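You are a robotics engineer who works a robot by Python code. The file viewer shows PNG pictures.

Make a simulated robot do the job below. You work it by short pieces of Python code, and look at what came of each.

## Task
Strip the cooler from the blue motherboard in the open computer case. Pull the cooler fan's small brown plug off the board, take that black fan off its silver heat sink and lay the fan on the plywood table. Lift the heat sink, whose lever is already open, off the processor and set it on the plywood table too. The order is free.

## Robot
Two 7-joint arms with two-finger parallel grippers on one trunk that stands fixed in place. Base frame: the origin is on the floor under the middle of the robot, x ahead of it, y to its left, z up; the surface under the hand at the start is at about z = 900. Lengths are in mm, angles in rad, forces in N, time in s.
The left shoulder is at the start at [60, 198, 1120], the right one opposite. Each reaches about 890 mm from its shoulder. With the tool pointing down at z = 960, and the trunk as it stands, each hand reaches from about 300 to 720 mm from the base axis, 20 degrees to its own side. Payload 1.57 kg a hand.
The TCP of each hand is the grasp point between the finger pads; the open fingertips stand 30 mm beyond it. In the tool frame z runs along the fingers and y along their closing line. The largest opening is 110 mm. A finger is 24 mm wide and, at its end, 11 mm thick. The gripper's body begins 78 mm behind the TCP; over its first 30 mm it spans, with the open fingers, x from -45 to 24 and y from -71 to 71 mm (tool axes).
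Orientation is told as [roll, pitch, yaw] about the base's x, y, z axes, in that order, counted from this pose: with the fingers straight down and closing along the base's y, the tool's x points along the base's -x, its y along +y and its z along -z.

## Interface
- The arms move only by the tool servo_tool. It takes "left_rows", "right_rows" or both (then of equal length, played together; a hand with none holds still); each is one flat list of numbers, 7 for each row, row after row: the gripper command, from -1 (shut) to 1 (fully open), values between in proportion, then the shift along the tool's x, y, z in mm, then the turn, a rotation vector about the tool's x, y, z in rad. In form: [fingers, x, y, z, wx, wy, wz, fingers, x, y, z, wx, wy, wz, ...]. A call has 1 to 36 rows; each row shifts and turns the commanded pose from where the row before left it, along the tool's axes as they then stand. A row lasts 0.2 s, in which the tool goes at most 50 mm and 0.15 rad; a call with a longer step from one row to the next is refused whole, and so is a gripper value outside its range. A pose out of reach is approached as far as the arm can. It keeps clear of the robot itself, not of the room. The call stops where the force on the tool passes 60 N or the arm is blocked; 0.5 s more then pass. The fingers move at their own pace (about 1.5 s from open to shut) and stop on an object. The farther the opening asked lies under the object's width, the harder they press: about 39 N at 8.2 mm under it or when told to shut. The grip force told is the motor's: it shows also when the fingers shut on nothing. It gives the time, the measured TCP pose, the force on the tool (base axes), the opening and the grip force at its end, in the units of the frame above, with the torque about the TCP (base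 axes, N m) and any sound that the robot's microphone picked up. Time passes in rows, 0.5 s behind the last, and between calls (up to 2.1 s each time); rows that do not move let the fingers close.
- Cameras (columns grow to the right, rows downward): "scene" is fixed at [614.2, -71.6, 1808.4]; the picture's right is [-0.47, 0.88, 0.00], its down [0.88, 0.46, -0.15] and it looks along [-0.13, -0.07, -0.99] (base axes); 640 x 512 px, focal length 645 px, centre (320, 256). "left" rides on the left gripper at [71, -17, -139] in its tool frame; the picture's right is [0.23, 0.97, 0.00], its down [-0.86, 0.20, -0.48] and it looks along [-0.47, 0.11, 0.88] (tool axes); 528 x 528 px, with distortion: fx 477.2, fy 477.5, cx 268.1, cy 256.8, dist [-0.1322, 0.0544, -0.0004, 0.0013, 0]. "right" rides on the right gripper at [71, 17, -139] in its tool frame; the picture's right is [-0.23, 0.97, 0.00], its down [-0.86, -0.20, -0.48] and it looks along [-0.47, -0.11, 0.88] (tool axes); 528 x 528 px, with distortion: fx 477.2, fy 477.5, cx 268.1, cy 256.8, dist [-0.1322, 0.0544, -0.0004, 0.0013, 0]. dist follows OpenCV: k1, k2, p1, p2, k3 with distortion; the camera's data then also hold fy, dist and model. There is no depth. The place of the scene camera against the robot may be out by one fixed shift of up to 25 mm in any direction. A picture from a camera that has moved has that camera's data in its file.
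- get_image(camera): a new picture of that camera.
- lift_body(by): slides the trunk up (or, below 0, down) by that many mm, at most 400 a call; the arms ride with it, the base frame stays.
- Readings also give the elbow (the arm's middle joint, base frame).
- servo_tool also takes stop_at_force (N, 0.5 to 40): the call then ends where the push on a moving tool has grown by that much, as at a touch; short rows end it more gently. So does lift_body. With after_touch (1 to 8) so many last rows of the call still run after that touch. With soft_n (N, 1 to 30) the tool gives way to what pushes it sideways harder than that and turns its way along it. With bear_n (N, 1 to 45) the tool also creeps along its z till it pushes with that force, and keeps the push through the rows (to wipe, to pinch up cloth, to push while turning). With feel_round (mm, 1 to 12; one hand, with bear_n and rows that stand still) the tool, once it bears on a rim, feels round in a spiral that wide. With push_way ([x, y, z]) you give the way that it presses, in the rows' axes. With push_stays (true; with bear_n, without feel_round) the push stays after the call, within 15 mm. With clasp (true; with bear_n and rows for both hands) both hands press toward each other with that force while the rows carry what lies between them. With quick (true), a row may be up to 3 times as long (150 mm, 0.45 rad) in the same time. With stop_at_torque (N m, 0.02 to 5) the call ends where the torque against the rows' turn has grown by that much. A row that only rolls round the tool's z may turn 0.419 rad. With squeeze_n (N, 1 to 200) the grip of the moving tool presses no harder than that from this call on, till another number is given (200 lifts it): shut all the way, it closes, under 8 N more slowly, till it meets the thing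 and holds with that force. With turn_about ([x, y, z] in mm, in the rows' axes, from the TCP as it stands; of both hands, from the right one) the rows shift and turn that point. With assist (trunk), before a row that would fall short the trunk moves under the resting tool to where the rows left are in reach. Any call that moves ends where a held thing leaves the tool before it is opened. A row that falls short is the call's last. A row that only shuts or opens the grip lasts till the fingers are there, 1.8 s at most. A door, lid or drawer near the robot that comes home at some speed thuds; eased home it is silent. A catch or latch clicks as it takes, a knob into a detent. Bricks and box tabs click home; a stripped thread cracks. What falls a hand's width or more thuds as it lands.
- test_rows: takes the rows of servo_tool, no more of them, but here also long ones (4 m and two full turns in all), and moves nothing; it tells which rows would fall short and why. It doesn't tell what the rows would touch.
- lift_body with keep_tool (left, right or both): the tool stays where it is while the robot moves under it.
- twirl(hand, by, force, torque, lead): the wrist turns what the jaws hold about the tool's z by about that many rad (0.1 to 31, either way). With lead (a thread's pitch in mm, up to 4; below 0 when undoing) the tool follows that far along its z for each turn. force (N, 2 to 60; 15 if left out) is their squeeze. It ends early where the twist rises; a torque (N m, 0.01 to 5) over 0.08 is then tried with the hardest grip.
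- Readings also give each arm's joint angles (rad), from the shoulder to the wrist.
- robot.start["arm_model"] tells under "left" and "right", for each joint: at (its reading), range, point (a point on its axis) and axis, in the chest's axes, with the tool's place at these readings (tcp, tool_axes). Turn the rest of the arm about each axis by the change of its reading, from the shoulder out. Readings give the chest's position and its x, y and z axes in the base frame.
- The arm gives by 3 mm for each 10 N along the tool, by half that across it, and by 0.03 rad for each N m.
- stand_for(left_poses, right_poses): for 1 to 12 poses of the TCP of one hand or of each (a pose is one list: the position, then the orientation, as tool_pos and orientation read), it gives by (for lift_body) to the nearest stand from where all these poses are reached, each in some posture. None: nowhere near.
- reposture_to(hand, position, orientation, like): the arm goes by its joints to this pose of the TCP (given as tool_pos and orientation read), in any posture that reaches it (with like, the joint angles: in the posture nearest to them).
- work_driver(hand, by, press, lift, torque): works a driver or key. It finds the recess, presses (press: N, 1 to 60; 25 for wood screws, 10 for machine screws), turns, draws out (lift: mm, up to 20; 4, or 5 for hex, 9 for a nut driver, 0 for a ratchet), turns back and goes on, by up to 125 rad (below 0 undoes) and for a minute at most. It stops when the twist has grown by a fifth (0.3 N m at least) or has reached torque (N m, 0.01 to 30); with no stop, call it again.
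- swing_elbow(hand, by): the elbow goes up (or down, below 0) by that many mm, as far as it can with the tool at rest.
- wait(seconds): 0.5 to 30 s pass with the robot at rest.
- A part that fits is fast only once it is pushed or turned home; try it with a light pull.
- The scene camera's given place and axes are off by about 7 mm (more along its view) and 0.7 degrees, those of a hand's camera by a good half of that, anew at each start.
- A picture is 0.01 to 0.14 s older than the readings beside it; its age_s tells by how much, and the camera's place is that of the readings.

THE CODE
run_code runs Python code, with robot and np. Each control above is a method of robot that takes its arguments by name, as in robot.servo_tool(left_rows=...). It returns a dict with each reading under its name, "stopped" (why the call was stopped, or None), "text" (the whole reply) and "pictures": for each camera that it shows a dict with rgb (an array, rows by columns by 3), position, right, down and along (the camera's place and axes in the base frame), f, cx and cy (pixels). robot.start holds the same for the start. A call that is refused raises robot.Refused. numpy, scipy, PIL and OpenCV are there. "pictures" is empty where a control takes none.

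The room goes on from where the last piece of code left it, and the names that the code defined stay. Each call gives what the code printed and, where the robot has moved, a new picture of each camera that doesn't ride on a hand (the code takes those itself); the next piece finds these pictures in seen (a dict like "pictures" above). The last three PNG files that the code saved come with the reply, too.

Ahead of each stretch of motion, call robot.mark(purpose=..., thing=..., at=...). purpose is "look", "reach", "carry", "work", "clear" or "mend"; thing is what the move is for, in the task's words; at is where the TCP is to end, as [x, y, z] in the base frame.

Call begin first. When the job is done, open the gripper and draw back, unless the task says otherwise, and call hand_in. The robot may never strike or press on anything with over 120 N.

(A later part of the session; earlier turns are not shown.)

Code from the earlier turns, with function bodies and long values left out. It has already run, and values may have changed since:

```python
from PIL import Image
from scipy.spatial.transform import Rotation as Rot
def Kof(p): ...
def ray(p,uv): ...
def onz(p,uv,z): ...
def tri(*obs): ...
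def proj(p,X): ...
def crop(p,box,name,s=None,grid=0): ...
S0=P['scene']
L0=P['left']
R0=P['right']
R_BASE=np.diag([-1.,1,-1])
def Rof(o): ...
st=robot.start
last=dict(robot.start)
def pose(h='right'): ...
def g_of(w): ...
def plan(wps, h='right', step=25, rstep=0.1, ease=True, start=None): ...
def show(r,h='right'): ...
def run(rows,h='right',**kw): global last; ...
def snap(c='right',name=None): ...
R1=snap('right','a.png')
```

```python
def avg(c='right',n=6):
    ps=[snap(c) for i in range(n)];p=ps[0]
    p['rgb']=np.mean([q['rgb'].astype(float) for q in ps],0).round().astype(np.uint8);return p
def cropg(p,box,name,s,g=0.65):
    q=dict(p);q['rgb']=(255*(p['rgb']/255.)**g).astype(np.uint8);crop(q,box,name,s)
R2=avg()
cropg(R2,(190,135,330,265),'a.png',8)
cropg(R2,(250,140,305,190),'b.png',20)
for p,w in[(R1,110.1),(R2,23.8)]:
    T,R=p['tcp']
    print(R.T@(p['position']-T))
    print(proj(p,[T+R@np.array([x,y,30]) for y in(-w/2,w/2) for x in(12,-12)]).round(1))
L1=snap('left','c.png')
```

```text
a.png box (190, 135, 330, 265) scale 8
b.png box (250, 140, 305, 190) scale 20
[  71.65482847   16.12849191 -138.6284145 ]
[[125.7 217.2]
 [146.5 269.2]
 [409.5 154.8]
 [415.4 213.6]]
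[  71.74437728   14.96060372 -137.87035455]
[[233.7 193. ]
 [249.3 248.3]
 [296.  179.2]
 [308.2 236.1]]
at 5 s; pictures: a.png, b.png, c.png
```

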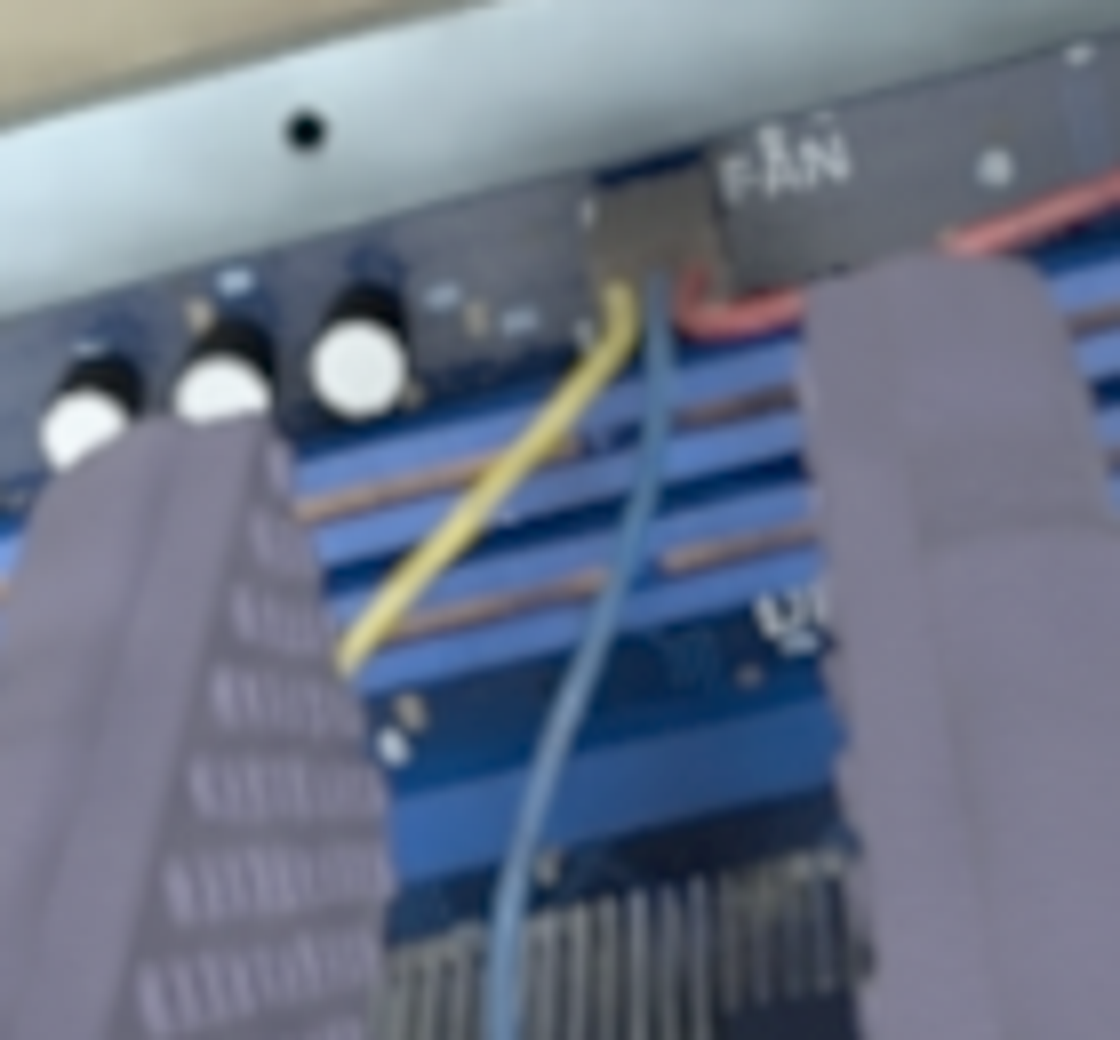

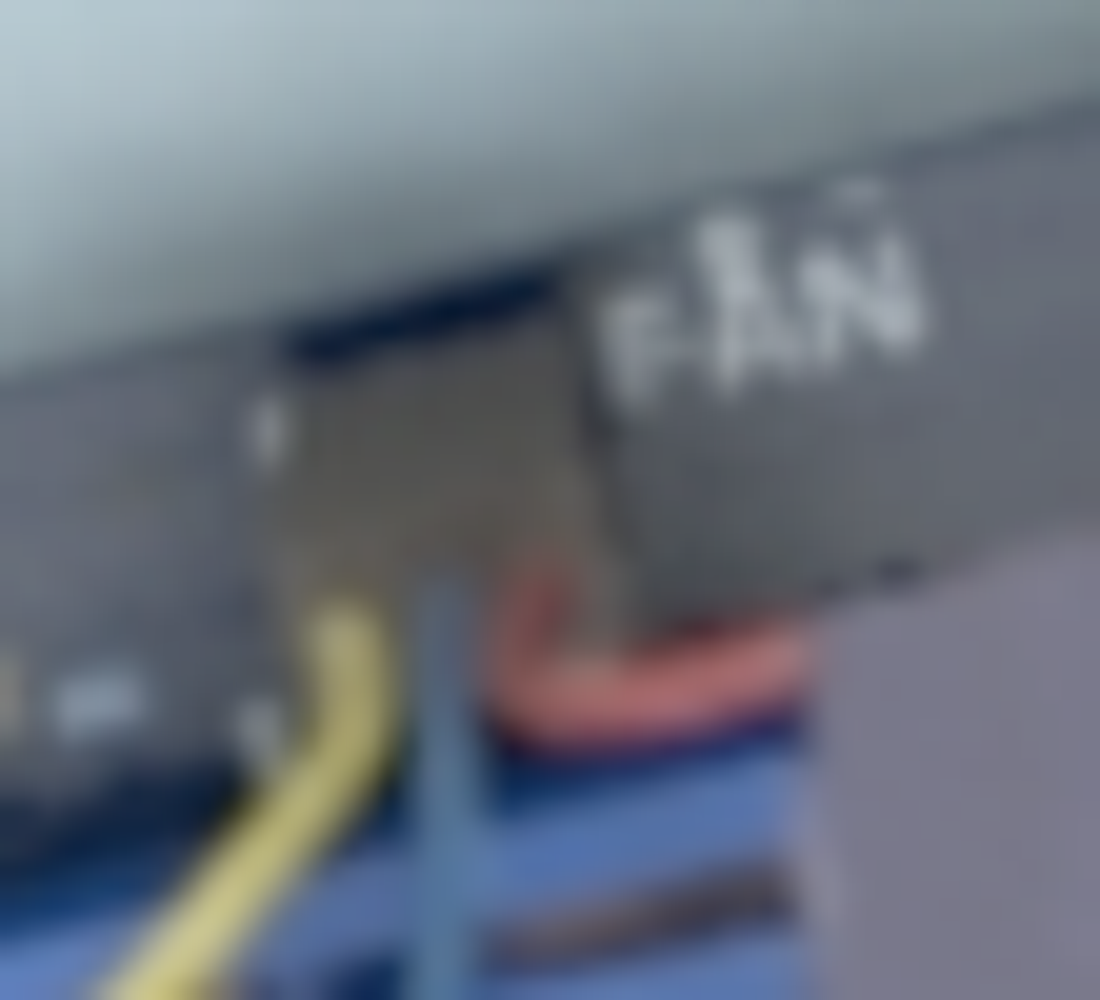

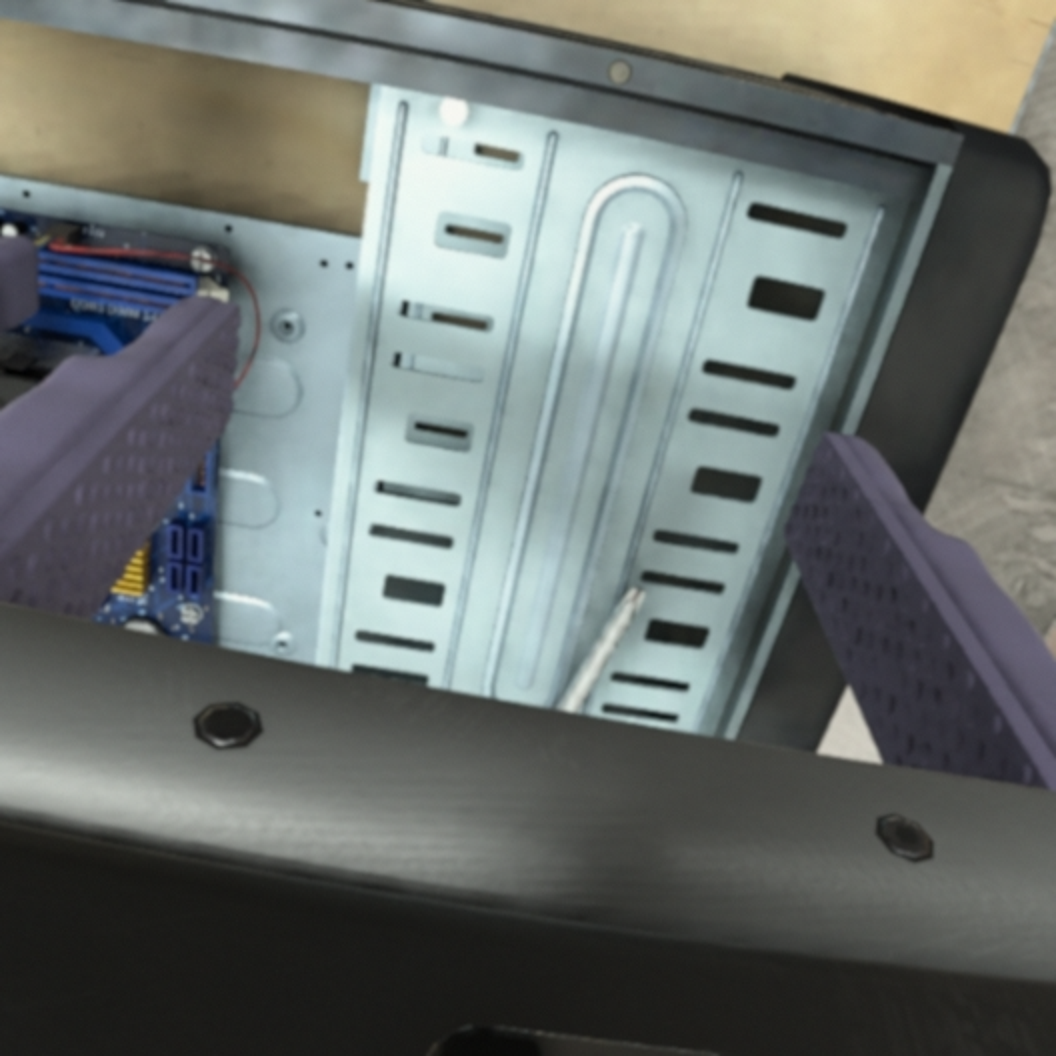

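```python
from scipy.optimize import least_squares
def corr(p,d):
    q=dict(p);R=np.array([p['right'],p['down'],p['along']],float).T
    U,_,Vt=np.linalg.svd(R);R=U@Vt
    q['position']=np.array(p['position'])+R@d[:3]
    R=R@Rot.from_rotvec(d[3:6]).as_matrix()
    q['right'],q['down'],q['along']=R.T;return q
h2=lambda u,v:(u/2-.5,v/2-.5)
s6=lambda u,v:(240+u/6-.5,280+v/6-.5)
l7=lambda u,v:(u/7-.5,80+v/7-.5)
r15=lambda u,v:(285+u/5-.5,115+v/5-.5)
r28=lambda u,v:(190+u/8-.5,135+v/8-.5)
views={'S0':('scene',S0),'L0':('left',L0),'R0':('right',R0),'R1':('right',R1),'R2':('right',R2)}
obs={
'hole1':{'S0':s6(665,144),'L0':l7(97,117),'R1':r15(216,134),'R2':r28(306,131)},
'hole2':{'S0':s6(968,299),'L0':l7(804,237),'R1':r15(732,12),'R2':h2(757.5,227)},
'cap3':{'S0':s6(652,186),'L0':l7(36,252),'R1':r15(254,234),'R2':r28(358,370)},
'screw':{'S0':s6(927,328),'L0':l7(715,343),'R1':r15(716,104),'R2':h2(745,283)},
'so1':{'S0':s6(1004,485),'L0':h2(288,324.5),'R1':h2(938,305),'R2':h2(872,329.5)},
'so2':{'S0':s6(1176,467),'R1':h2(1021,233),'R2':h2(992.5,225)},
'h3':{'S0':s6(1103,400),'L0':h2(325.5,263),'R1':h2(963,229.5),'R2':h2(906,218.5)},
'h4':{'S0':s6(1144,414),'L0':h2(350.5,265),'R1':h2(988,221),'R2':h2(944,206)},
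'screw2':{'R1':h2(466,367),'R2':h2(193,425)},
'capA':{'S0':s6(330,208),'R1':h2(530,453),'R2':h2(289,544)},
'capB':{'S0':s6(827,440),'R2':h2(735.5,424)},
'plugtop':{'R1':(325+565/15-.5,125+430/15-.5),'R2':(250+447/20-.5,140+590/20-.5),'L0':l7(197,262)},
'fanh1':{'S0':s6(440,283),'R1':r15(123,669)},
'fanh2':{'S0':s6(692,405),'R1':r15(553,571)},
'fanh4':{'S0':s6(314,534),'R1':r15(206,1012)},
'capC':{'S0':s6(707,690),'R1':r15(731,701)},
'capD':{'S0':s6(191,541),'R1':r15(55,966)},
'capE':{'S0':s6(182,597),'R1':r15(92,1016)},
'ts1':{'S0':h2(603,343),'R0':h2(579,227),'R1':h2(154,5)},
'ts2':{'S0':h2(693,393),'R0':h2(773,189)},
'corner':{'S0':h2(633,380),'R0':h2(855,527),'R1':h2(175,186)},
'rivet':{'S0':h2(751,440),'R1':h2(553,91)},
}
# nominal right camera in tool frame
def toolcam(ps):
    o=np.mean([p['tcp'][1].T@(p['position']-p['tcp'][0]) for p in ps],0)
    q=dict(ps[0]);q['position']=o
    for k in['right','down','along']: q[k]=np.mean([p['tcp'][1].T@p[k] for p in ps],0)
    return q
R0['tcp']=(np.array(st['right_tool_pos']),Rof(st['right_orientation']))
TC=toolcam([R0,R1,R2]);print(TC['position']);TC['position']=np.array([71,17,-139.])
fing=[((12,-1,110.1),(114.2,210)),((-12,-1,110.1),(135.3,261.7)),((12,1,110.1),(407.3,146)),((12,-1,23.8),(222.8,186.3)),((12,1,23.8),(289.8,170.8))]
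def bundle():
    names=list(obs);vn=list(views)
    X0=[tri(*[(views[v][1],uv) for v,uv in obs[n].items()])[0] for n in names]
    nv=len(vn)
    def unpack(x):
        D={'scene':x[0:6],'left':x[6:12],'right':x[12:18]}
        E=x[20:20+6*nv].reshape(nv,6)
        C={v:corr(views[v][1],D[views[v][0]]+E[i]) for i,v in enumerate(vn)}
        return D,E,C,x[20+6*nv:].reshape(-1,3)
    def f(x):
        D,E,C,X=unpack(x);r=[]
        for n,Xi in zip(names,X):
            for v,uv in obs[n].items(): r+=list((proj(C[v],Xi)[0]-uv)/0.4)
        c=corr(TC,D['right'])
        for (xx,s,w),uv in fing: r+=list((proj(c,[xx*(1+x[19]),s*(w/2+x[18]),30])[0]-uv)/0.7)
        r+=list(D['scene']/[15,15,15,.01,.01,.01])+list(D['left']/[3,3,4,.006,.006,.006])+list(D['right']/[3,3,4,.006,.006,.006])+[(x[18]-.5)/1,x[19]/.05]
        r+=list((E/[.3,.3,.3,.001,.001,.001]).ravel())
        return np.array(r)
    s=least_squares(f,np.r_[np.zeros(20+6*nv),np.ravel(X0)],loss='soft_l1',x_scale='jac')
    D,E,C,X=unpack(s.x)
    print('cost',s.cost,'maxres',np.abs(s.fun).max(),{k:v.round(3) for k,v in D.items()},s.x[18:20])
    for n,Xi in zip(names,X): print(n,Xi.round(1))
    return D,C,dict(zip(names,X))
np.set_printoptions(suppress=True)
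D,C,X=bundle()
```

```text
[  71.90478987   15.40559601 -138.03292302]
cost 9.689445381311716 maxres 1.380641040311591 {'scene': array([ -5.103,   0.48 , -20.71 ,  -0.012,  -0.003,  -0.008]), 'left': array([ 1.911,  1.173, -0.046, -0.   ,  0.001,  0.005]), 'right': array([ 1.982,  1.767,  3.866, -0.002, -0.002, -0.003])} [ 0.76851303 -0.03429586]
hole1 [549.  -65.8 909.8]
hole2 [547.1  14.5 909.1]
cap3 [560.1 -64.  927.5]
screw [558.2   8.1 918. ]
so1 [581.1  41.7 909.2]
so2 [558.9  75.2 909.9]
h3 [553.1  53.1 908.4]
h4 [551.7  63.  908.9]
screw2 [ 562.6 -144.4  918. ]
capA [ 600.1 -127.5  926.8]
capB [592.5  -0.8 926.1]
plugtop [556.7 -44.  932.2]
fanh1 [604.  -95.5 971.7]
fanh2 [601.3 -34.4 973.6]
fanh4 [665.  -94.  972.2]
capC [655.7   0.6 927.5]
capD [ 682.1 -119.1  927.5]
capE [ 694.2 -114.9  927.4]
ts1 [ 408.9 -222.   898.4]
ts2 [ 410.7 -145.5  898. ]
corner [ 459.4 -168.2 1070.9]
rivet [ 459.8  -88.1 1077. ]
at 5 s; pictures: none, as the robot has not moved
```

```python
YAW=0.028
run(plan([((554,-42.6,972),(0,0,YAW),13)],step=12))
R3=avg();C3=corr(R3,D['right'])
Image.fromarray(R3['rgb']).resize((1056,1056),Image.BICUBIC).save('a.png')
cropg(R3,(190,135,330,265),'b.png',8)
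L2=avg('left');cropg(L2,(0,80,140,220),'c.png',7)
print({k:proj(C3,X[k]).round(1) for k in['hole1','hole2','cap3','plugtop','so1','h3']})
```

```text
t 6.6 stopped None tool_pos=[554.6, -44.6, 971.8] orientation=[-0.006, 0.001, 0.033] force=[0.1, 0.3, 0.9] torque=[-0.01, 0.01, 0.0] width=12.9 gripper_force=0.3
   right joints allow a turn about the tool's z of: [3.316, -3.84]
   chest position: [2.6, 0.5, 1119.9]
b.png box (190, 135, 330, 265) scale 8
c.png box (0, 80, 140, 220) scale 7
{'hole1': array([[210.8, 179.8]]), 'hole2': array([[395.7, 140.6]]), 'cap3': array([[216.7, 218.7]]), 'plugtop': array([[262.7, 206.8]]), 'so1': array([[461.2, 203.5]]), 'h3': array([[485.9, 138.5]])}
at 7 s; pictures: scene, a.png, b.png, c.png
```

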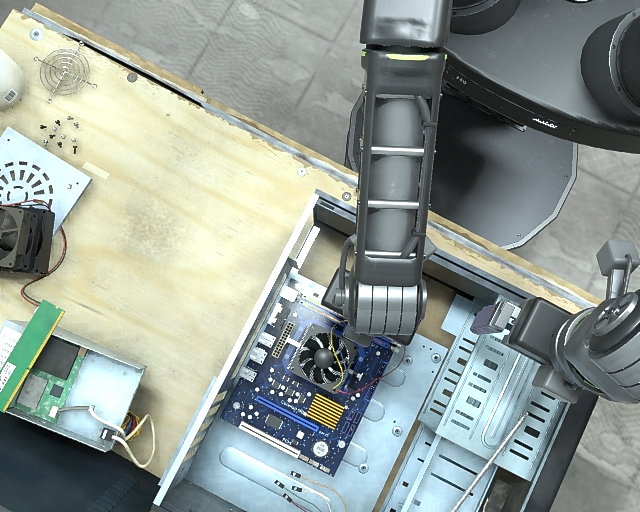

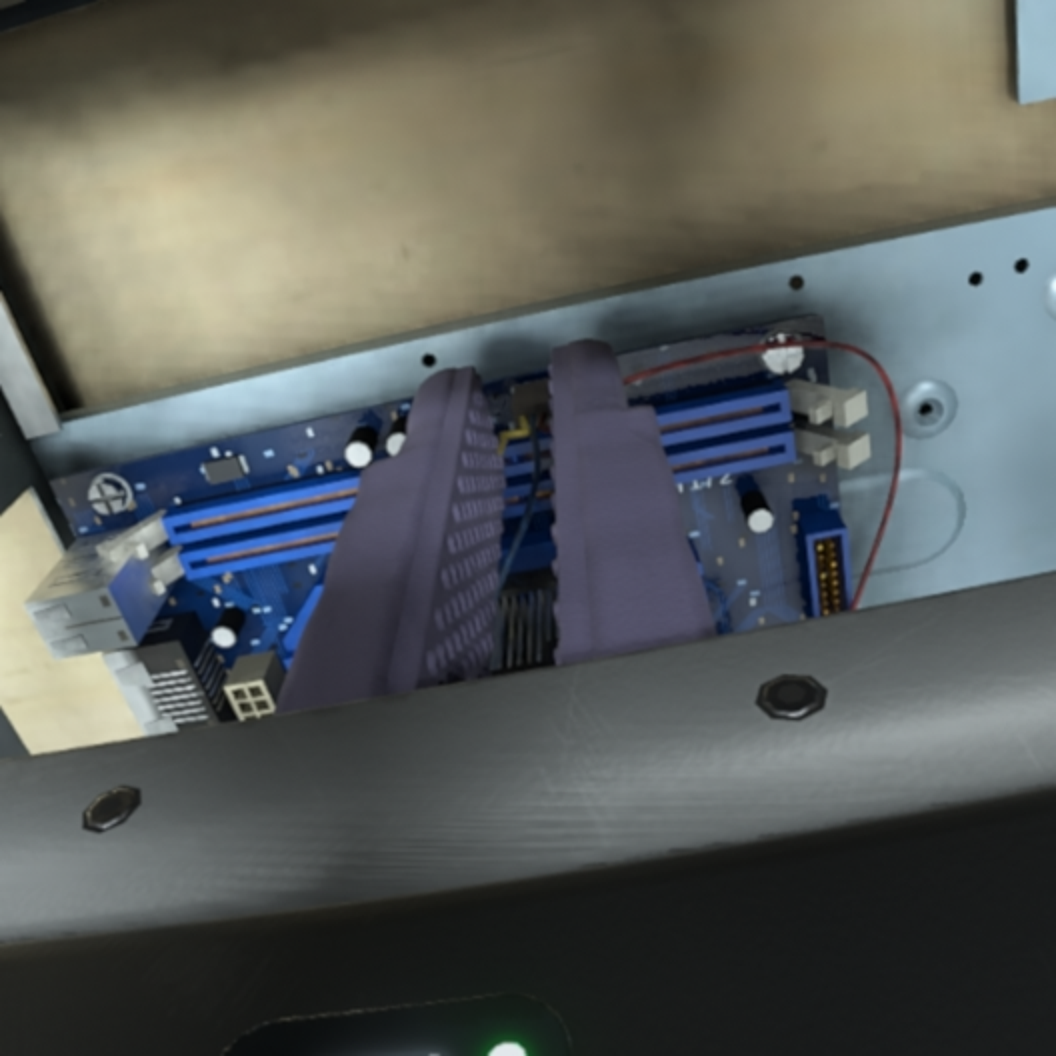

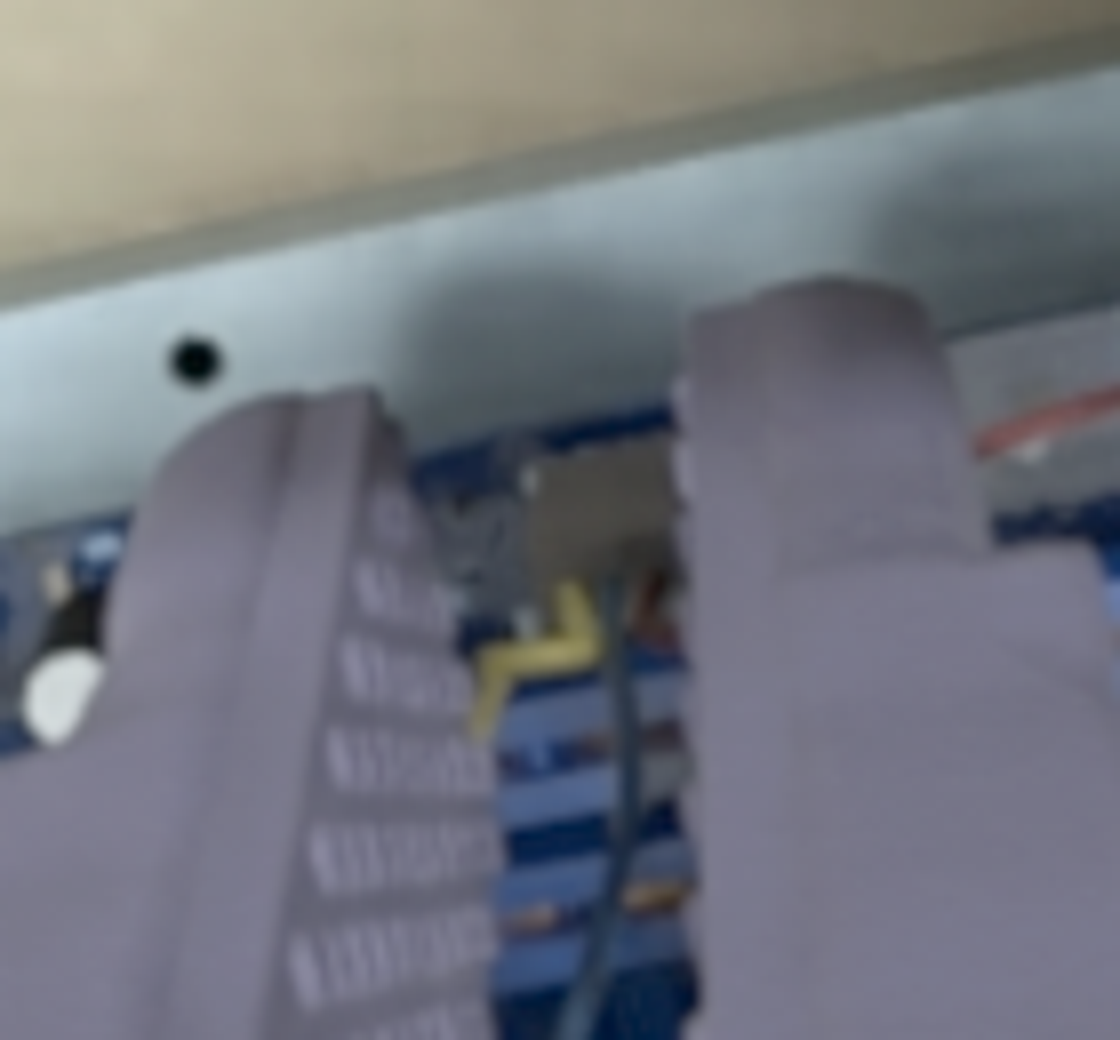

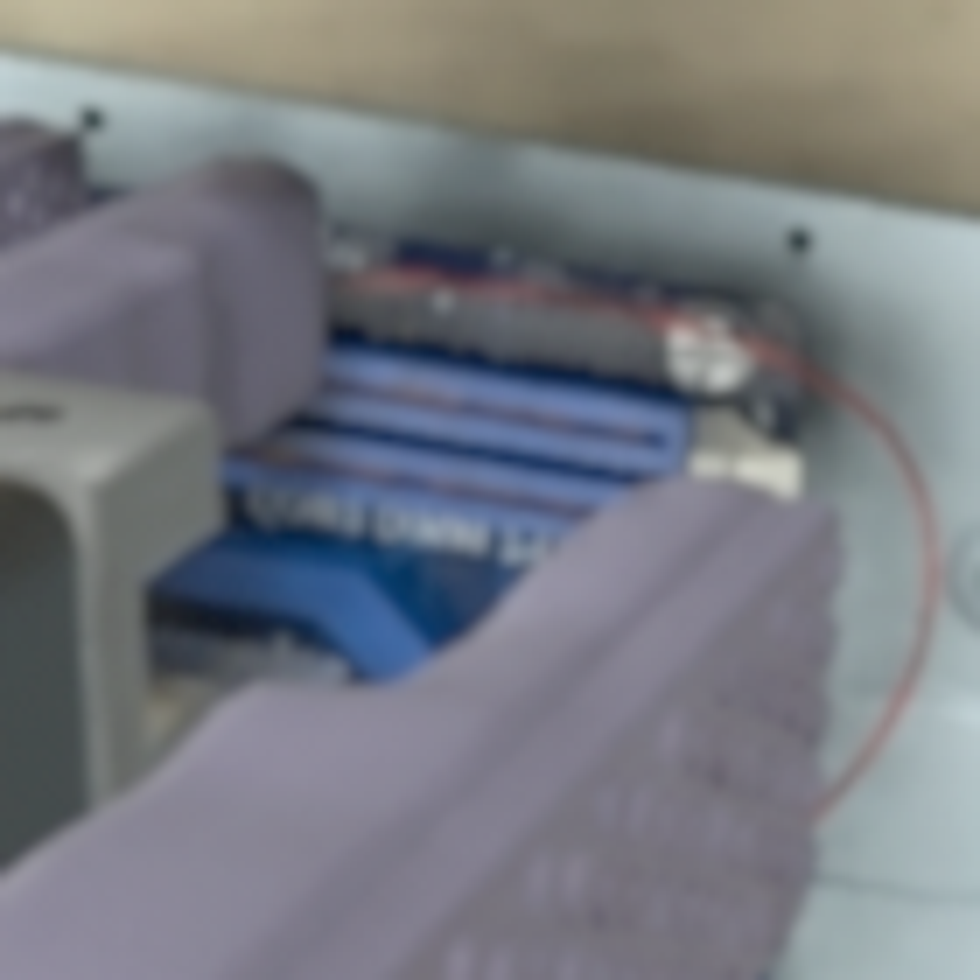

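```python
views['R3']=('right',R3)
for k,uv in {'hole1':r28(196,361),'hole2':h2(796.5,283),'screw':h2(783,354),'so1':h2(927,408),'h3':h2(976,278.5),'h4':h2(1021.5,265.5),'screw2':h2(111,496),'capA':h2(224,635.5),'capB':h2(760,520.5),'plugtop':r28(610,575)}.items(): obs[k]['R3']=uv
obs['cap1']={'R1':r15(135,263),'R2':r28(87,436),'R3':h2(358,454)}
obs['ramA']={'L0':l7(657,436),'R3':h2(777,400),'S0':s6(896,353)}
D,C,X=bundle()
def truepose(Cv):
    c=corr(TC,D['right'])
    Rc=np.array([c['right'],c['down'],c['along']]).T;Rw=np.array([Cv['right'],Cv['down'],Cv['along']]).T
    R=Rw@Rc.T;return Cv['position']-R@c['position'],R
for v in['R0','R1','R2','R3']:
    T,R=truepose(C[v]);print(v,T.round(1),views[v][1]['tcp'][0],Rot.from_matrix(R@R_BASE).as_euler('xyz').round(3))
for k in['plugtop','cap3','ramA']: print(k,(R.T@(X[k]-T)).round(1))
```

```text
cost 27.68776936711391 maxres 3.982952885651514 {'scene': array([ -6.15 ,  -1.777, -24.026,  -0.015,  -0.002,  -0.008]), 'left': array([ 3.892,  1.602, -0.456, -0.001,  0.001,  0.005]), 'right': array([ 1.588,  1.715,  3.862, -0.003, -0.   , -0.003])} [ 0.75535359 -0.03475038]
hole1 [549.8 -65.3 907.6]
hole2 [548.   15.6 906.8]
cap3 [560.9 -63.5 925.5]
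screw [559.1   9.3 916.5]
so1 [582.2  43.  907.1]
so2 [559.8  76.8 908. ]
h3 [554.   54.6 906.2]
h4 [552.7  64.5 906.5]
screw2 [ 563.4 -144.1  916.7]
capA [ 601.3 -127.4  924.4]
capB [593.5  -0.  924.9]
plugtop [557.6 -43.4 930. ]
fanh1 [604.9 -95.2 970.3]
fanh2 [602.2 -33.7 972.3]
fanh4 [666.3 -93.7 970.8]
capC [657.1   1.6 925.8]
capD [ 683.6 -118.9  925.8]
capE [ 695.7 -114.6  925.7]
ts1 [ 409.1 -221.7  897.8]
ts2 [ 411.  -145.   897.2]
corner [ 459.5 -168.1 1070.8]
rivet [ 459.8  -88.1 1076.9]
cap1 [561.4 -81.7 925. ]
ramA [567.2   6.1 923. ]
R0 [ 396.4 -236.9 1139.5] [ 397.8 -234.9 1140.9] [-0.     0.001 -0.001]
R1 [ 512.7 -105.2 1134.4] [ 513.4 -104.1 1134.8] [-0.001  0.001 -0.002]
R2 [ 552.3  -46.3 1019.1] [ 552.7  -45.  1020.4] [ 0.004 -0.001 -0.002]
R3 [553.6 -43.3 969.8] [554.6 -44.6 971.8] [-0.006  0.003  0.03 ]
plugtop [-4.1  0.1 39.8]
cap3 [ -6.9 -20.1  44.4]
ramA [-15.2  49.3  46.5]
at 7 s; pictures: none, as the robot has not moved
```

```python
g=g_of(13)
run([g,0.3,0.9,6,0,0,0, g,0,0,4.5,0,0,0, g,0,0,3.5,0,0,0, g,0,0,2.5,0,0,0],stop_at_force=5)
R4=avg()
cropg(R4,(190,135,330,265),'b.png',8)
L2=avg('left');cropg(L2,(0,80,140,220),'c.png',7)
```

```text
t 8.1 stopped stopped in row 4 (right hand): the force on the tool changed by as much as was asked; the commanded pose now lies on the row's line, as far along as the tool got tool_pos=[553.2, -43.1, 959.2] orientation=[-0.006, 0.001, 0.033] force=[0.0, -0.6, 0.8] torque=[0.02, -0.02, -0.03] width=12.8 gripper_force=0.0
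   right joints allow a turn about the tool's z of: [3.316, -3.84]
   chest position: [2.5, 0.5, 1119.8]
   stopped in row 4 (right hand): the force on the tool changed by as much as was asked; the commanded pose now lies on the row's line, as far along as the tool got
b.png box (190, 135, 330, 265) scale 8
c.png box (0, 80, 140, 220) scale 7
at 8 s; pictures: scene, b.png, c.png
```

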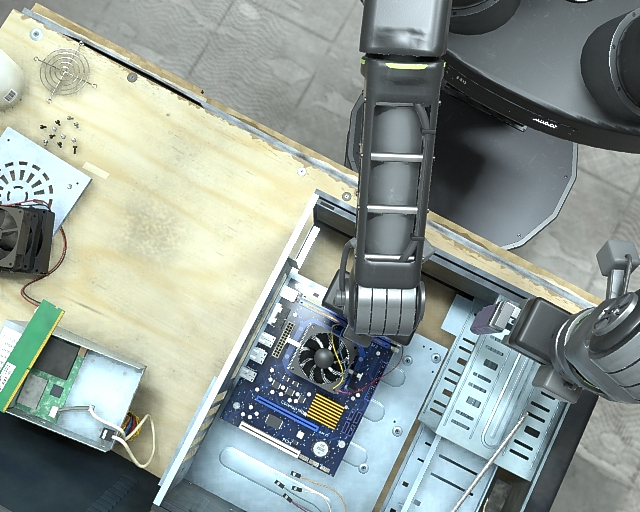

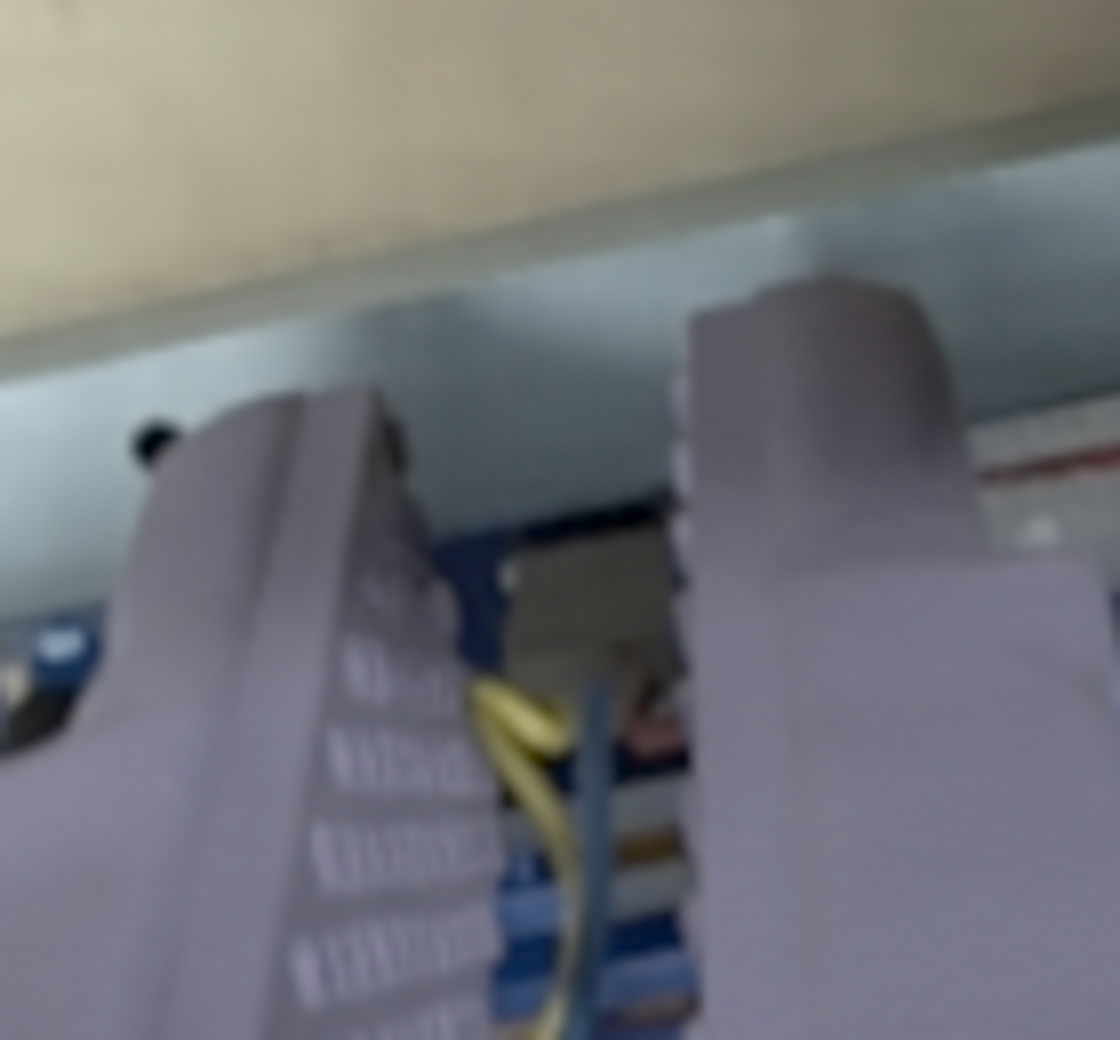

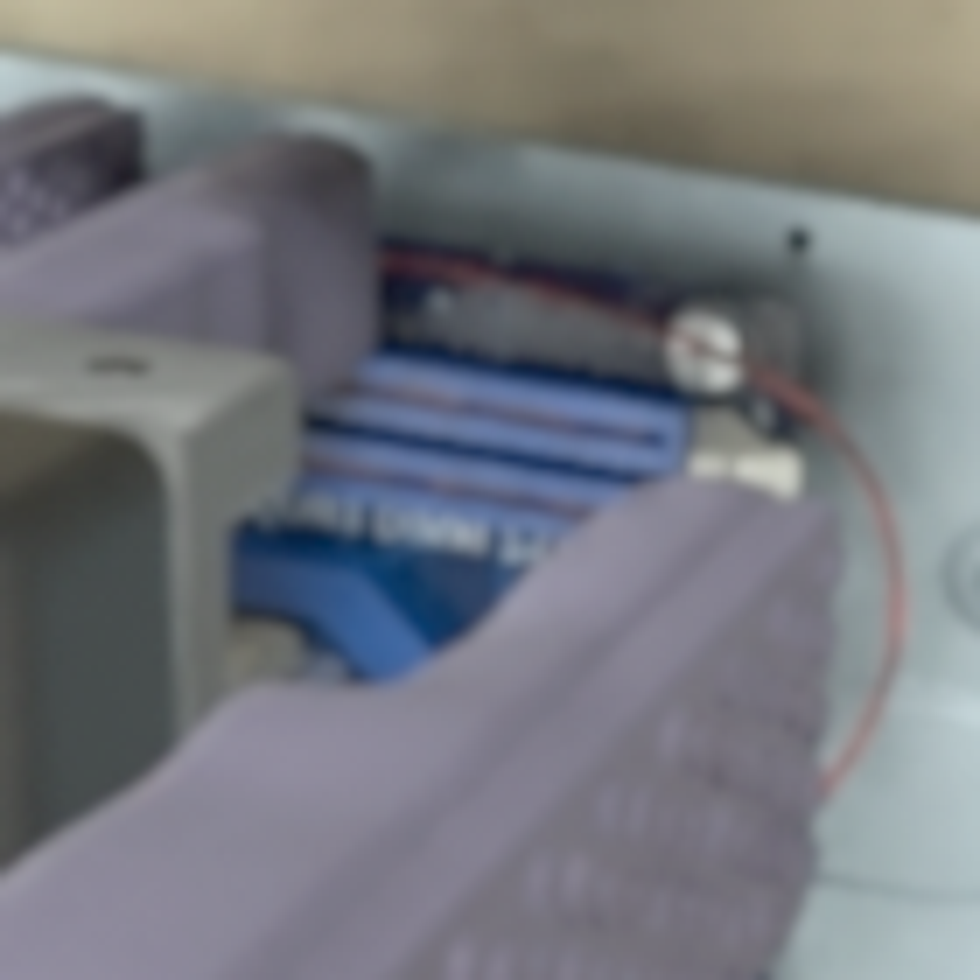

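```python
Image.fromarray(R4['rgb']).resize((1056,1056),Image.BICUBIC).save('a.png')
def blob(p,uv,r,dark=True):
    gimg=p['rgb'].astype(float).mean(2);uv=np.array(uv,float)
    yy,xx=np.mgrid[:gimg.shape[0],:gimg.shape[1]]
    for rr in (r+4,r+1,r,r):
        m=(xx-uv[0])**2+(yy-uv[1])**2<rr*rr
        v=-gimg[m] if dark else gimg[m]
        w=np.clip(v-(0.5*v.max()+0.5*np.percentile(v,30)),0,None)
        uv=np.array([(xx[m]*w).sum(),(yy[m]*w).sum()])/w.sum()
    return uv
C4=corr(R4,D['right'])
views['R4']=('right',R4)
for k,r,dk in[('hole2',6,1),('h3',6,1),('h4',6,1),('capA',9,0),('capB',9,0),('cap1',9,0)]:
    uv0=proj(C4,X[k])[0];uv=blob(R4,uv0,r,dk);print(k,uv0.round(1),uv.round(1))
    if uv[0]<522: obs[k]['R4']=tuple(uv)
obs['hole1']['R4']=r28(158,446);obs['plugtop']['R4']=r28(597,688)
D,C,X=bundle()
for v in['R3','R4']:
    T,R=truepose(C[v]);print(v,T.round(1),views[v][1]['tcp'][0],Rot.from_matrix(R@R_BASE).as_euler('xyz').round(3))
for k in['plugtop','cap3','ramA']: print(k,(R.T@(X[k]-T)).round(1))
```

```text
hole2 [404.5 147.1] [403.7 149.7]
h3 [497.9 144.8] [498.1 147.7]
h4 [521.8 138. ] [522.3 140.7]
capA [106.1 330.2] [102.5 334.8]
capB [385.3 270.8] [384.7 275.3]
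cap1 [175.3 236.8] [171.9 240.7]
cost 38.238328702455156 maxres 3.9583931645105963 {'scene': array([ -5.162,  -0.985, -20.359,  -0.014,  -0.003,  -0.009]), 'left': array([ 2.213,  1.188,  0.193, -0.001,  0.001,  0.005]), 'right': array([ 1.715,  1.611,  3.8  , -0.003, -0.001, -0.003])} [ 0.76928646 -0.03357133]
hole1 [549.1 -65.6 909.9]
hole2 [547.2  14.7 909.3]
cap3 [560.2 -63.8 927.7]
screw [558.3   8.4 919. ]
so1 [581.2  41.9 909.6]
so2 [559.   75.3 910.5]
h3 [553.3  53.3 908.8]
h4 [551.9  63.2 909.1]
screw2 [ 562.7 -143.9  918.9]
capA [ 600.3 -127.3  926.8]
capB [592.4  -0.8 927.6]
plugtop [556.9 -43.8 932.3]
fanh1 [604.  -95.3 972.1]
fanh2 [601.2 -34.2 974.1]
fanh4 [664.9 -93.8 972.7]
capC [655.7   0.9 928.1]
capD [ 682.1 -118.8  928. ]
capE [ 694.2 -114.6  927.9]
ts1 [ 409.2 -221.8  898.3]
ts2 [ 410.9 -145.2  898. ]
corner [ 459.4 -168.1 1071. ]
rivet [ 459.8  -88.1 1077.4]
cap1 [560.6 -81.9 927.3]
ramA [566.3   5.3 925.4]
R3 [553.4 -43.9 970.7] [554.6 -44.6 971.8] [-0.006  0.002  0.03 ]
R4 [553.1 -43.4 958.4] [553.2 -43.1 959.2] [-0.004  0.002  0.03 ]
plugtop [-3.8 -0.4 26.1]
cap3 [ -6.6 -20.5  30.8]
ramA [-14.8  48.4  32.8]
at 8 s; pictures: a.png
```

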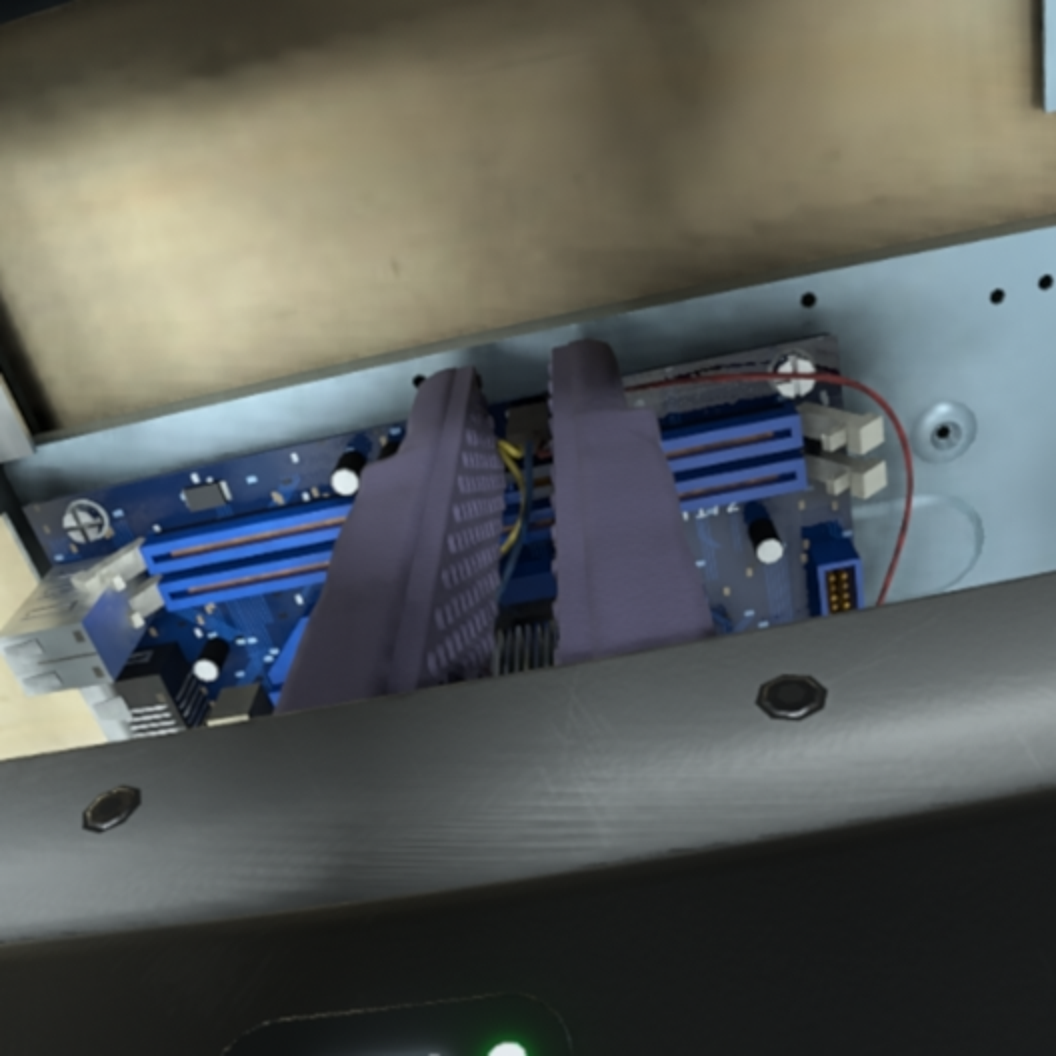

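```python
run([-1,0,-0.3,0,0,0,0, -1,0,0,0,0,0,0, -1,0,0,0,0,0,0],squeeze_n=30)
R5=avg();cropg(R5,(190,135,330,265),'b.png',8)
```

```text
t 10.1 stopped None tool_pos=[553.2, -43.0, 959.2] orientation=[-0.004, 0.0, 0.033] force=[-2.6, 0.9, 0.9] torque=[-0.07, -0.02, -0.06] width=7.0 gripper_force=32.7
   right joints allow a turn about the tool's z of: [3.316, -3.84]
   chest position: [2.5, 0.6, 1119.8]
b.png box (190, 135, 330, 265) scale 8
at 10 s; pictures: scene, b.png
```

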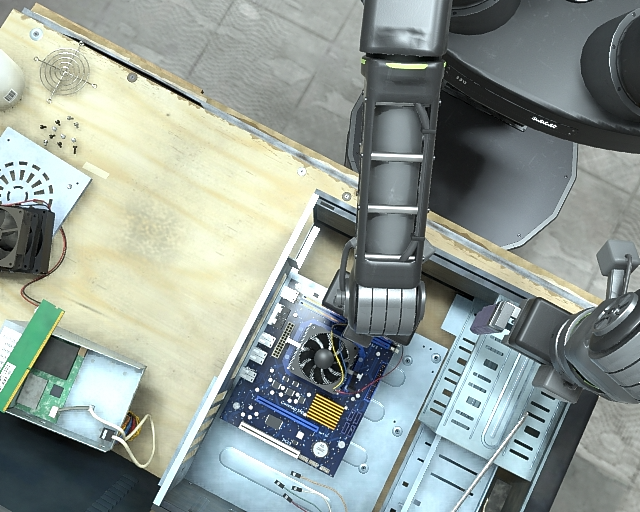

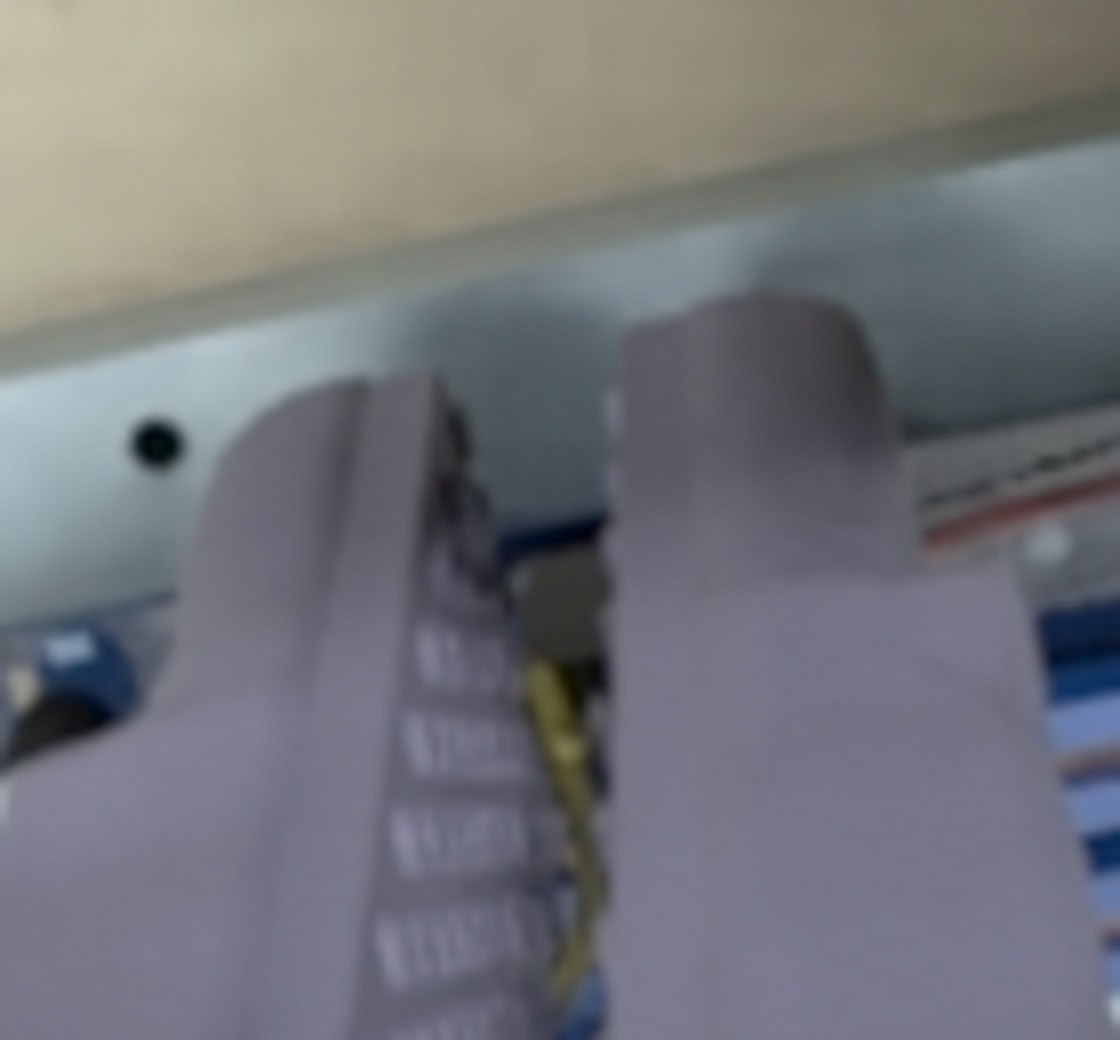

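```python
robot.mark(purpose='work',thing="the cooler fan's small brown plug",at=[553,-43,981])
rows=[]
for dz in[2,3,3,4,5,5]: rows+=[-1,0,0,-dz,0,0,0]
run(rows,stop_at_force=30)
R6=avg();cropg(R6,(190,135,330,265),'b.png',8)
Image.fromarray(R6['rgb']).resize((1056,1056),Image.BICUBIC).save('a.png')
L2=avg('left');cropg(L2,(0,80,140,220),'c.png',7)
```

```text
t 12.3 stopped None tool_pos=[554.5, -42.7, 982.5] orientation=[0.0, -0.002, 0.032] force=[-0.2, -0.7, 0.1] torque=[-0.02, 0.01, -0.04] width=9.8 gripper_force=0.4
   right joints allow a turn about the tool's z of: [3.316, -3.84]
   chest position: [2.6, 0.5, 1119.9]
   heard: pop
b.png box (190, 135, 330, 265) scale 8
c.png box (0, 80, 140, 220) scale 7
at 13 s; pictures: scene, b.png, a.png, c.png
```

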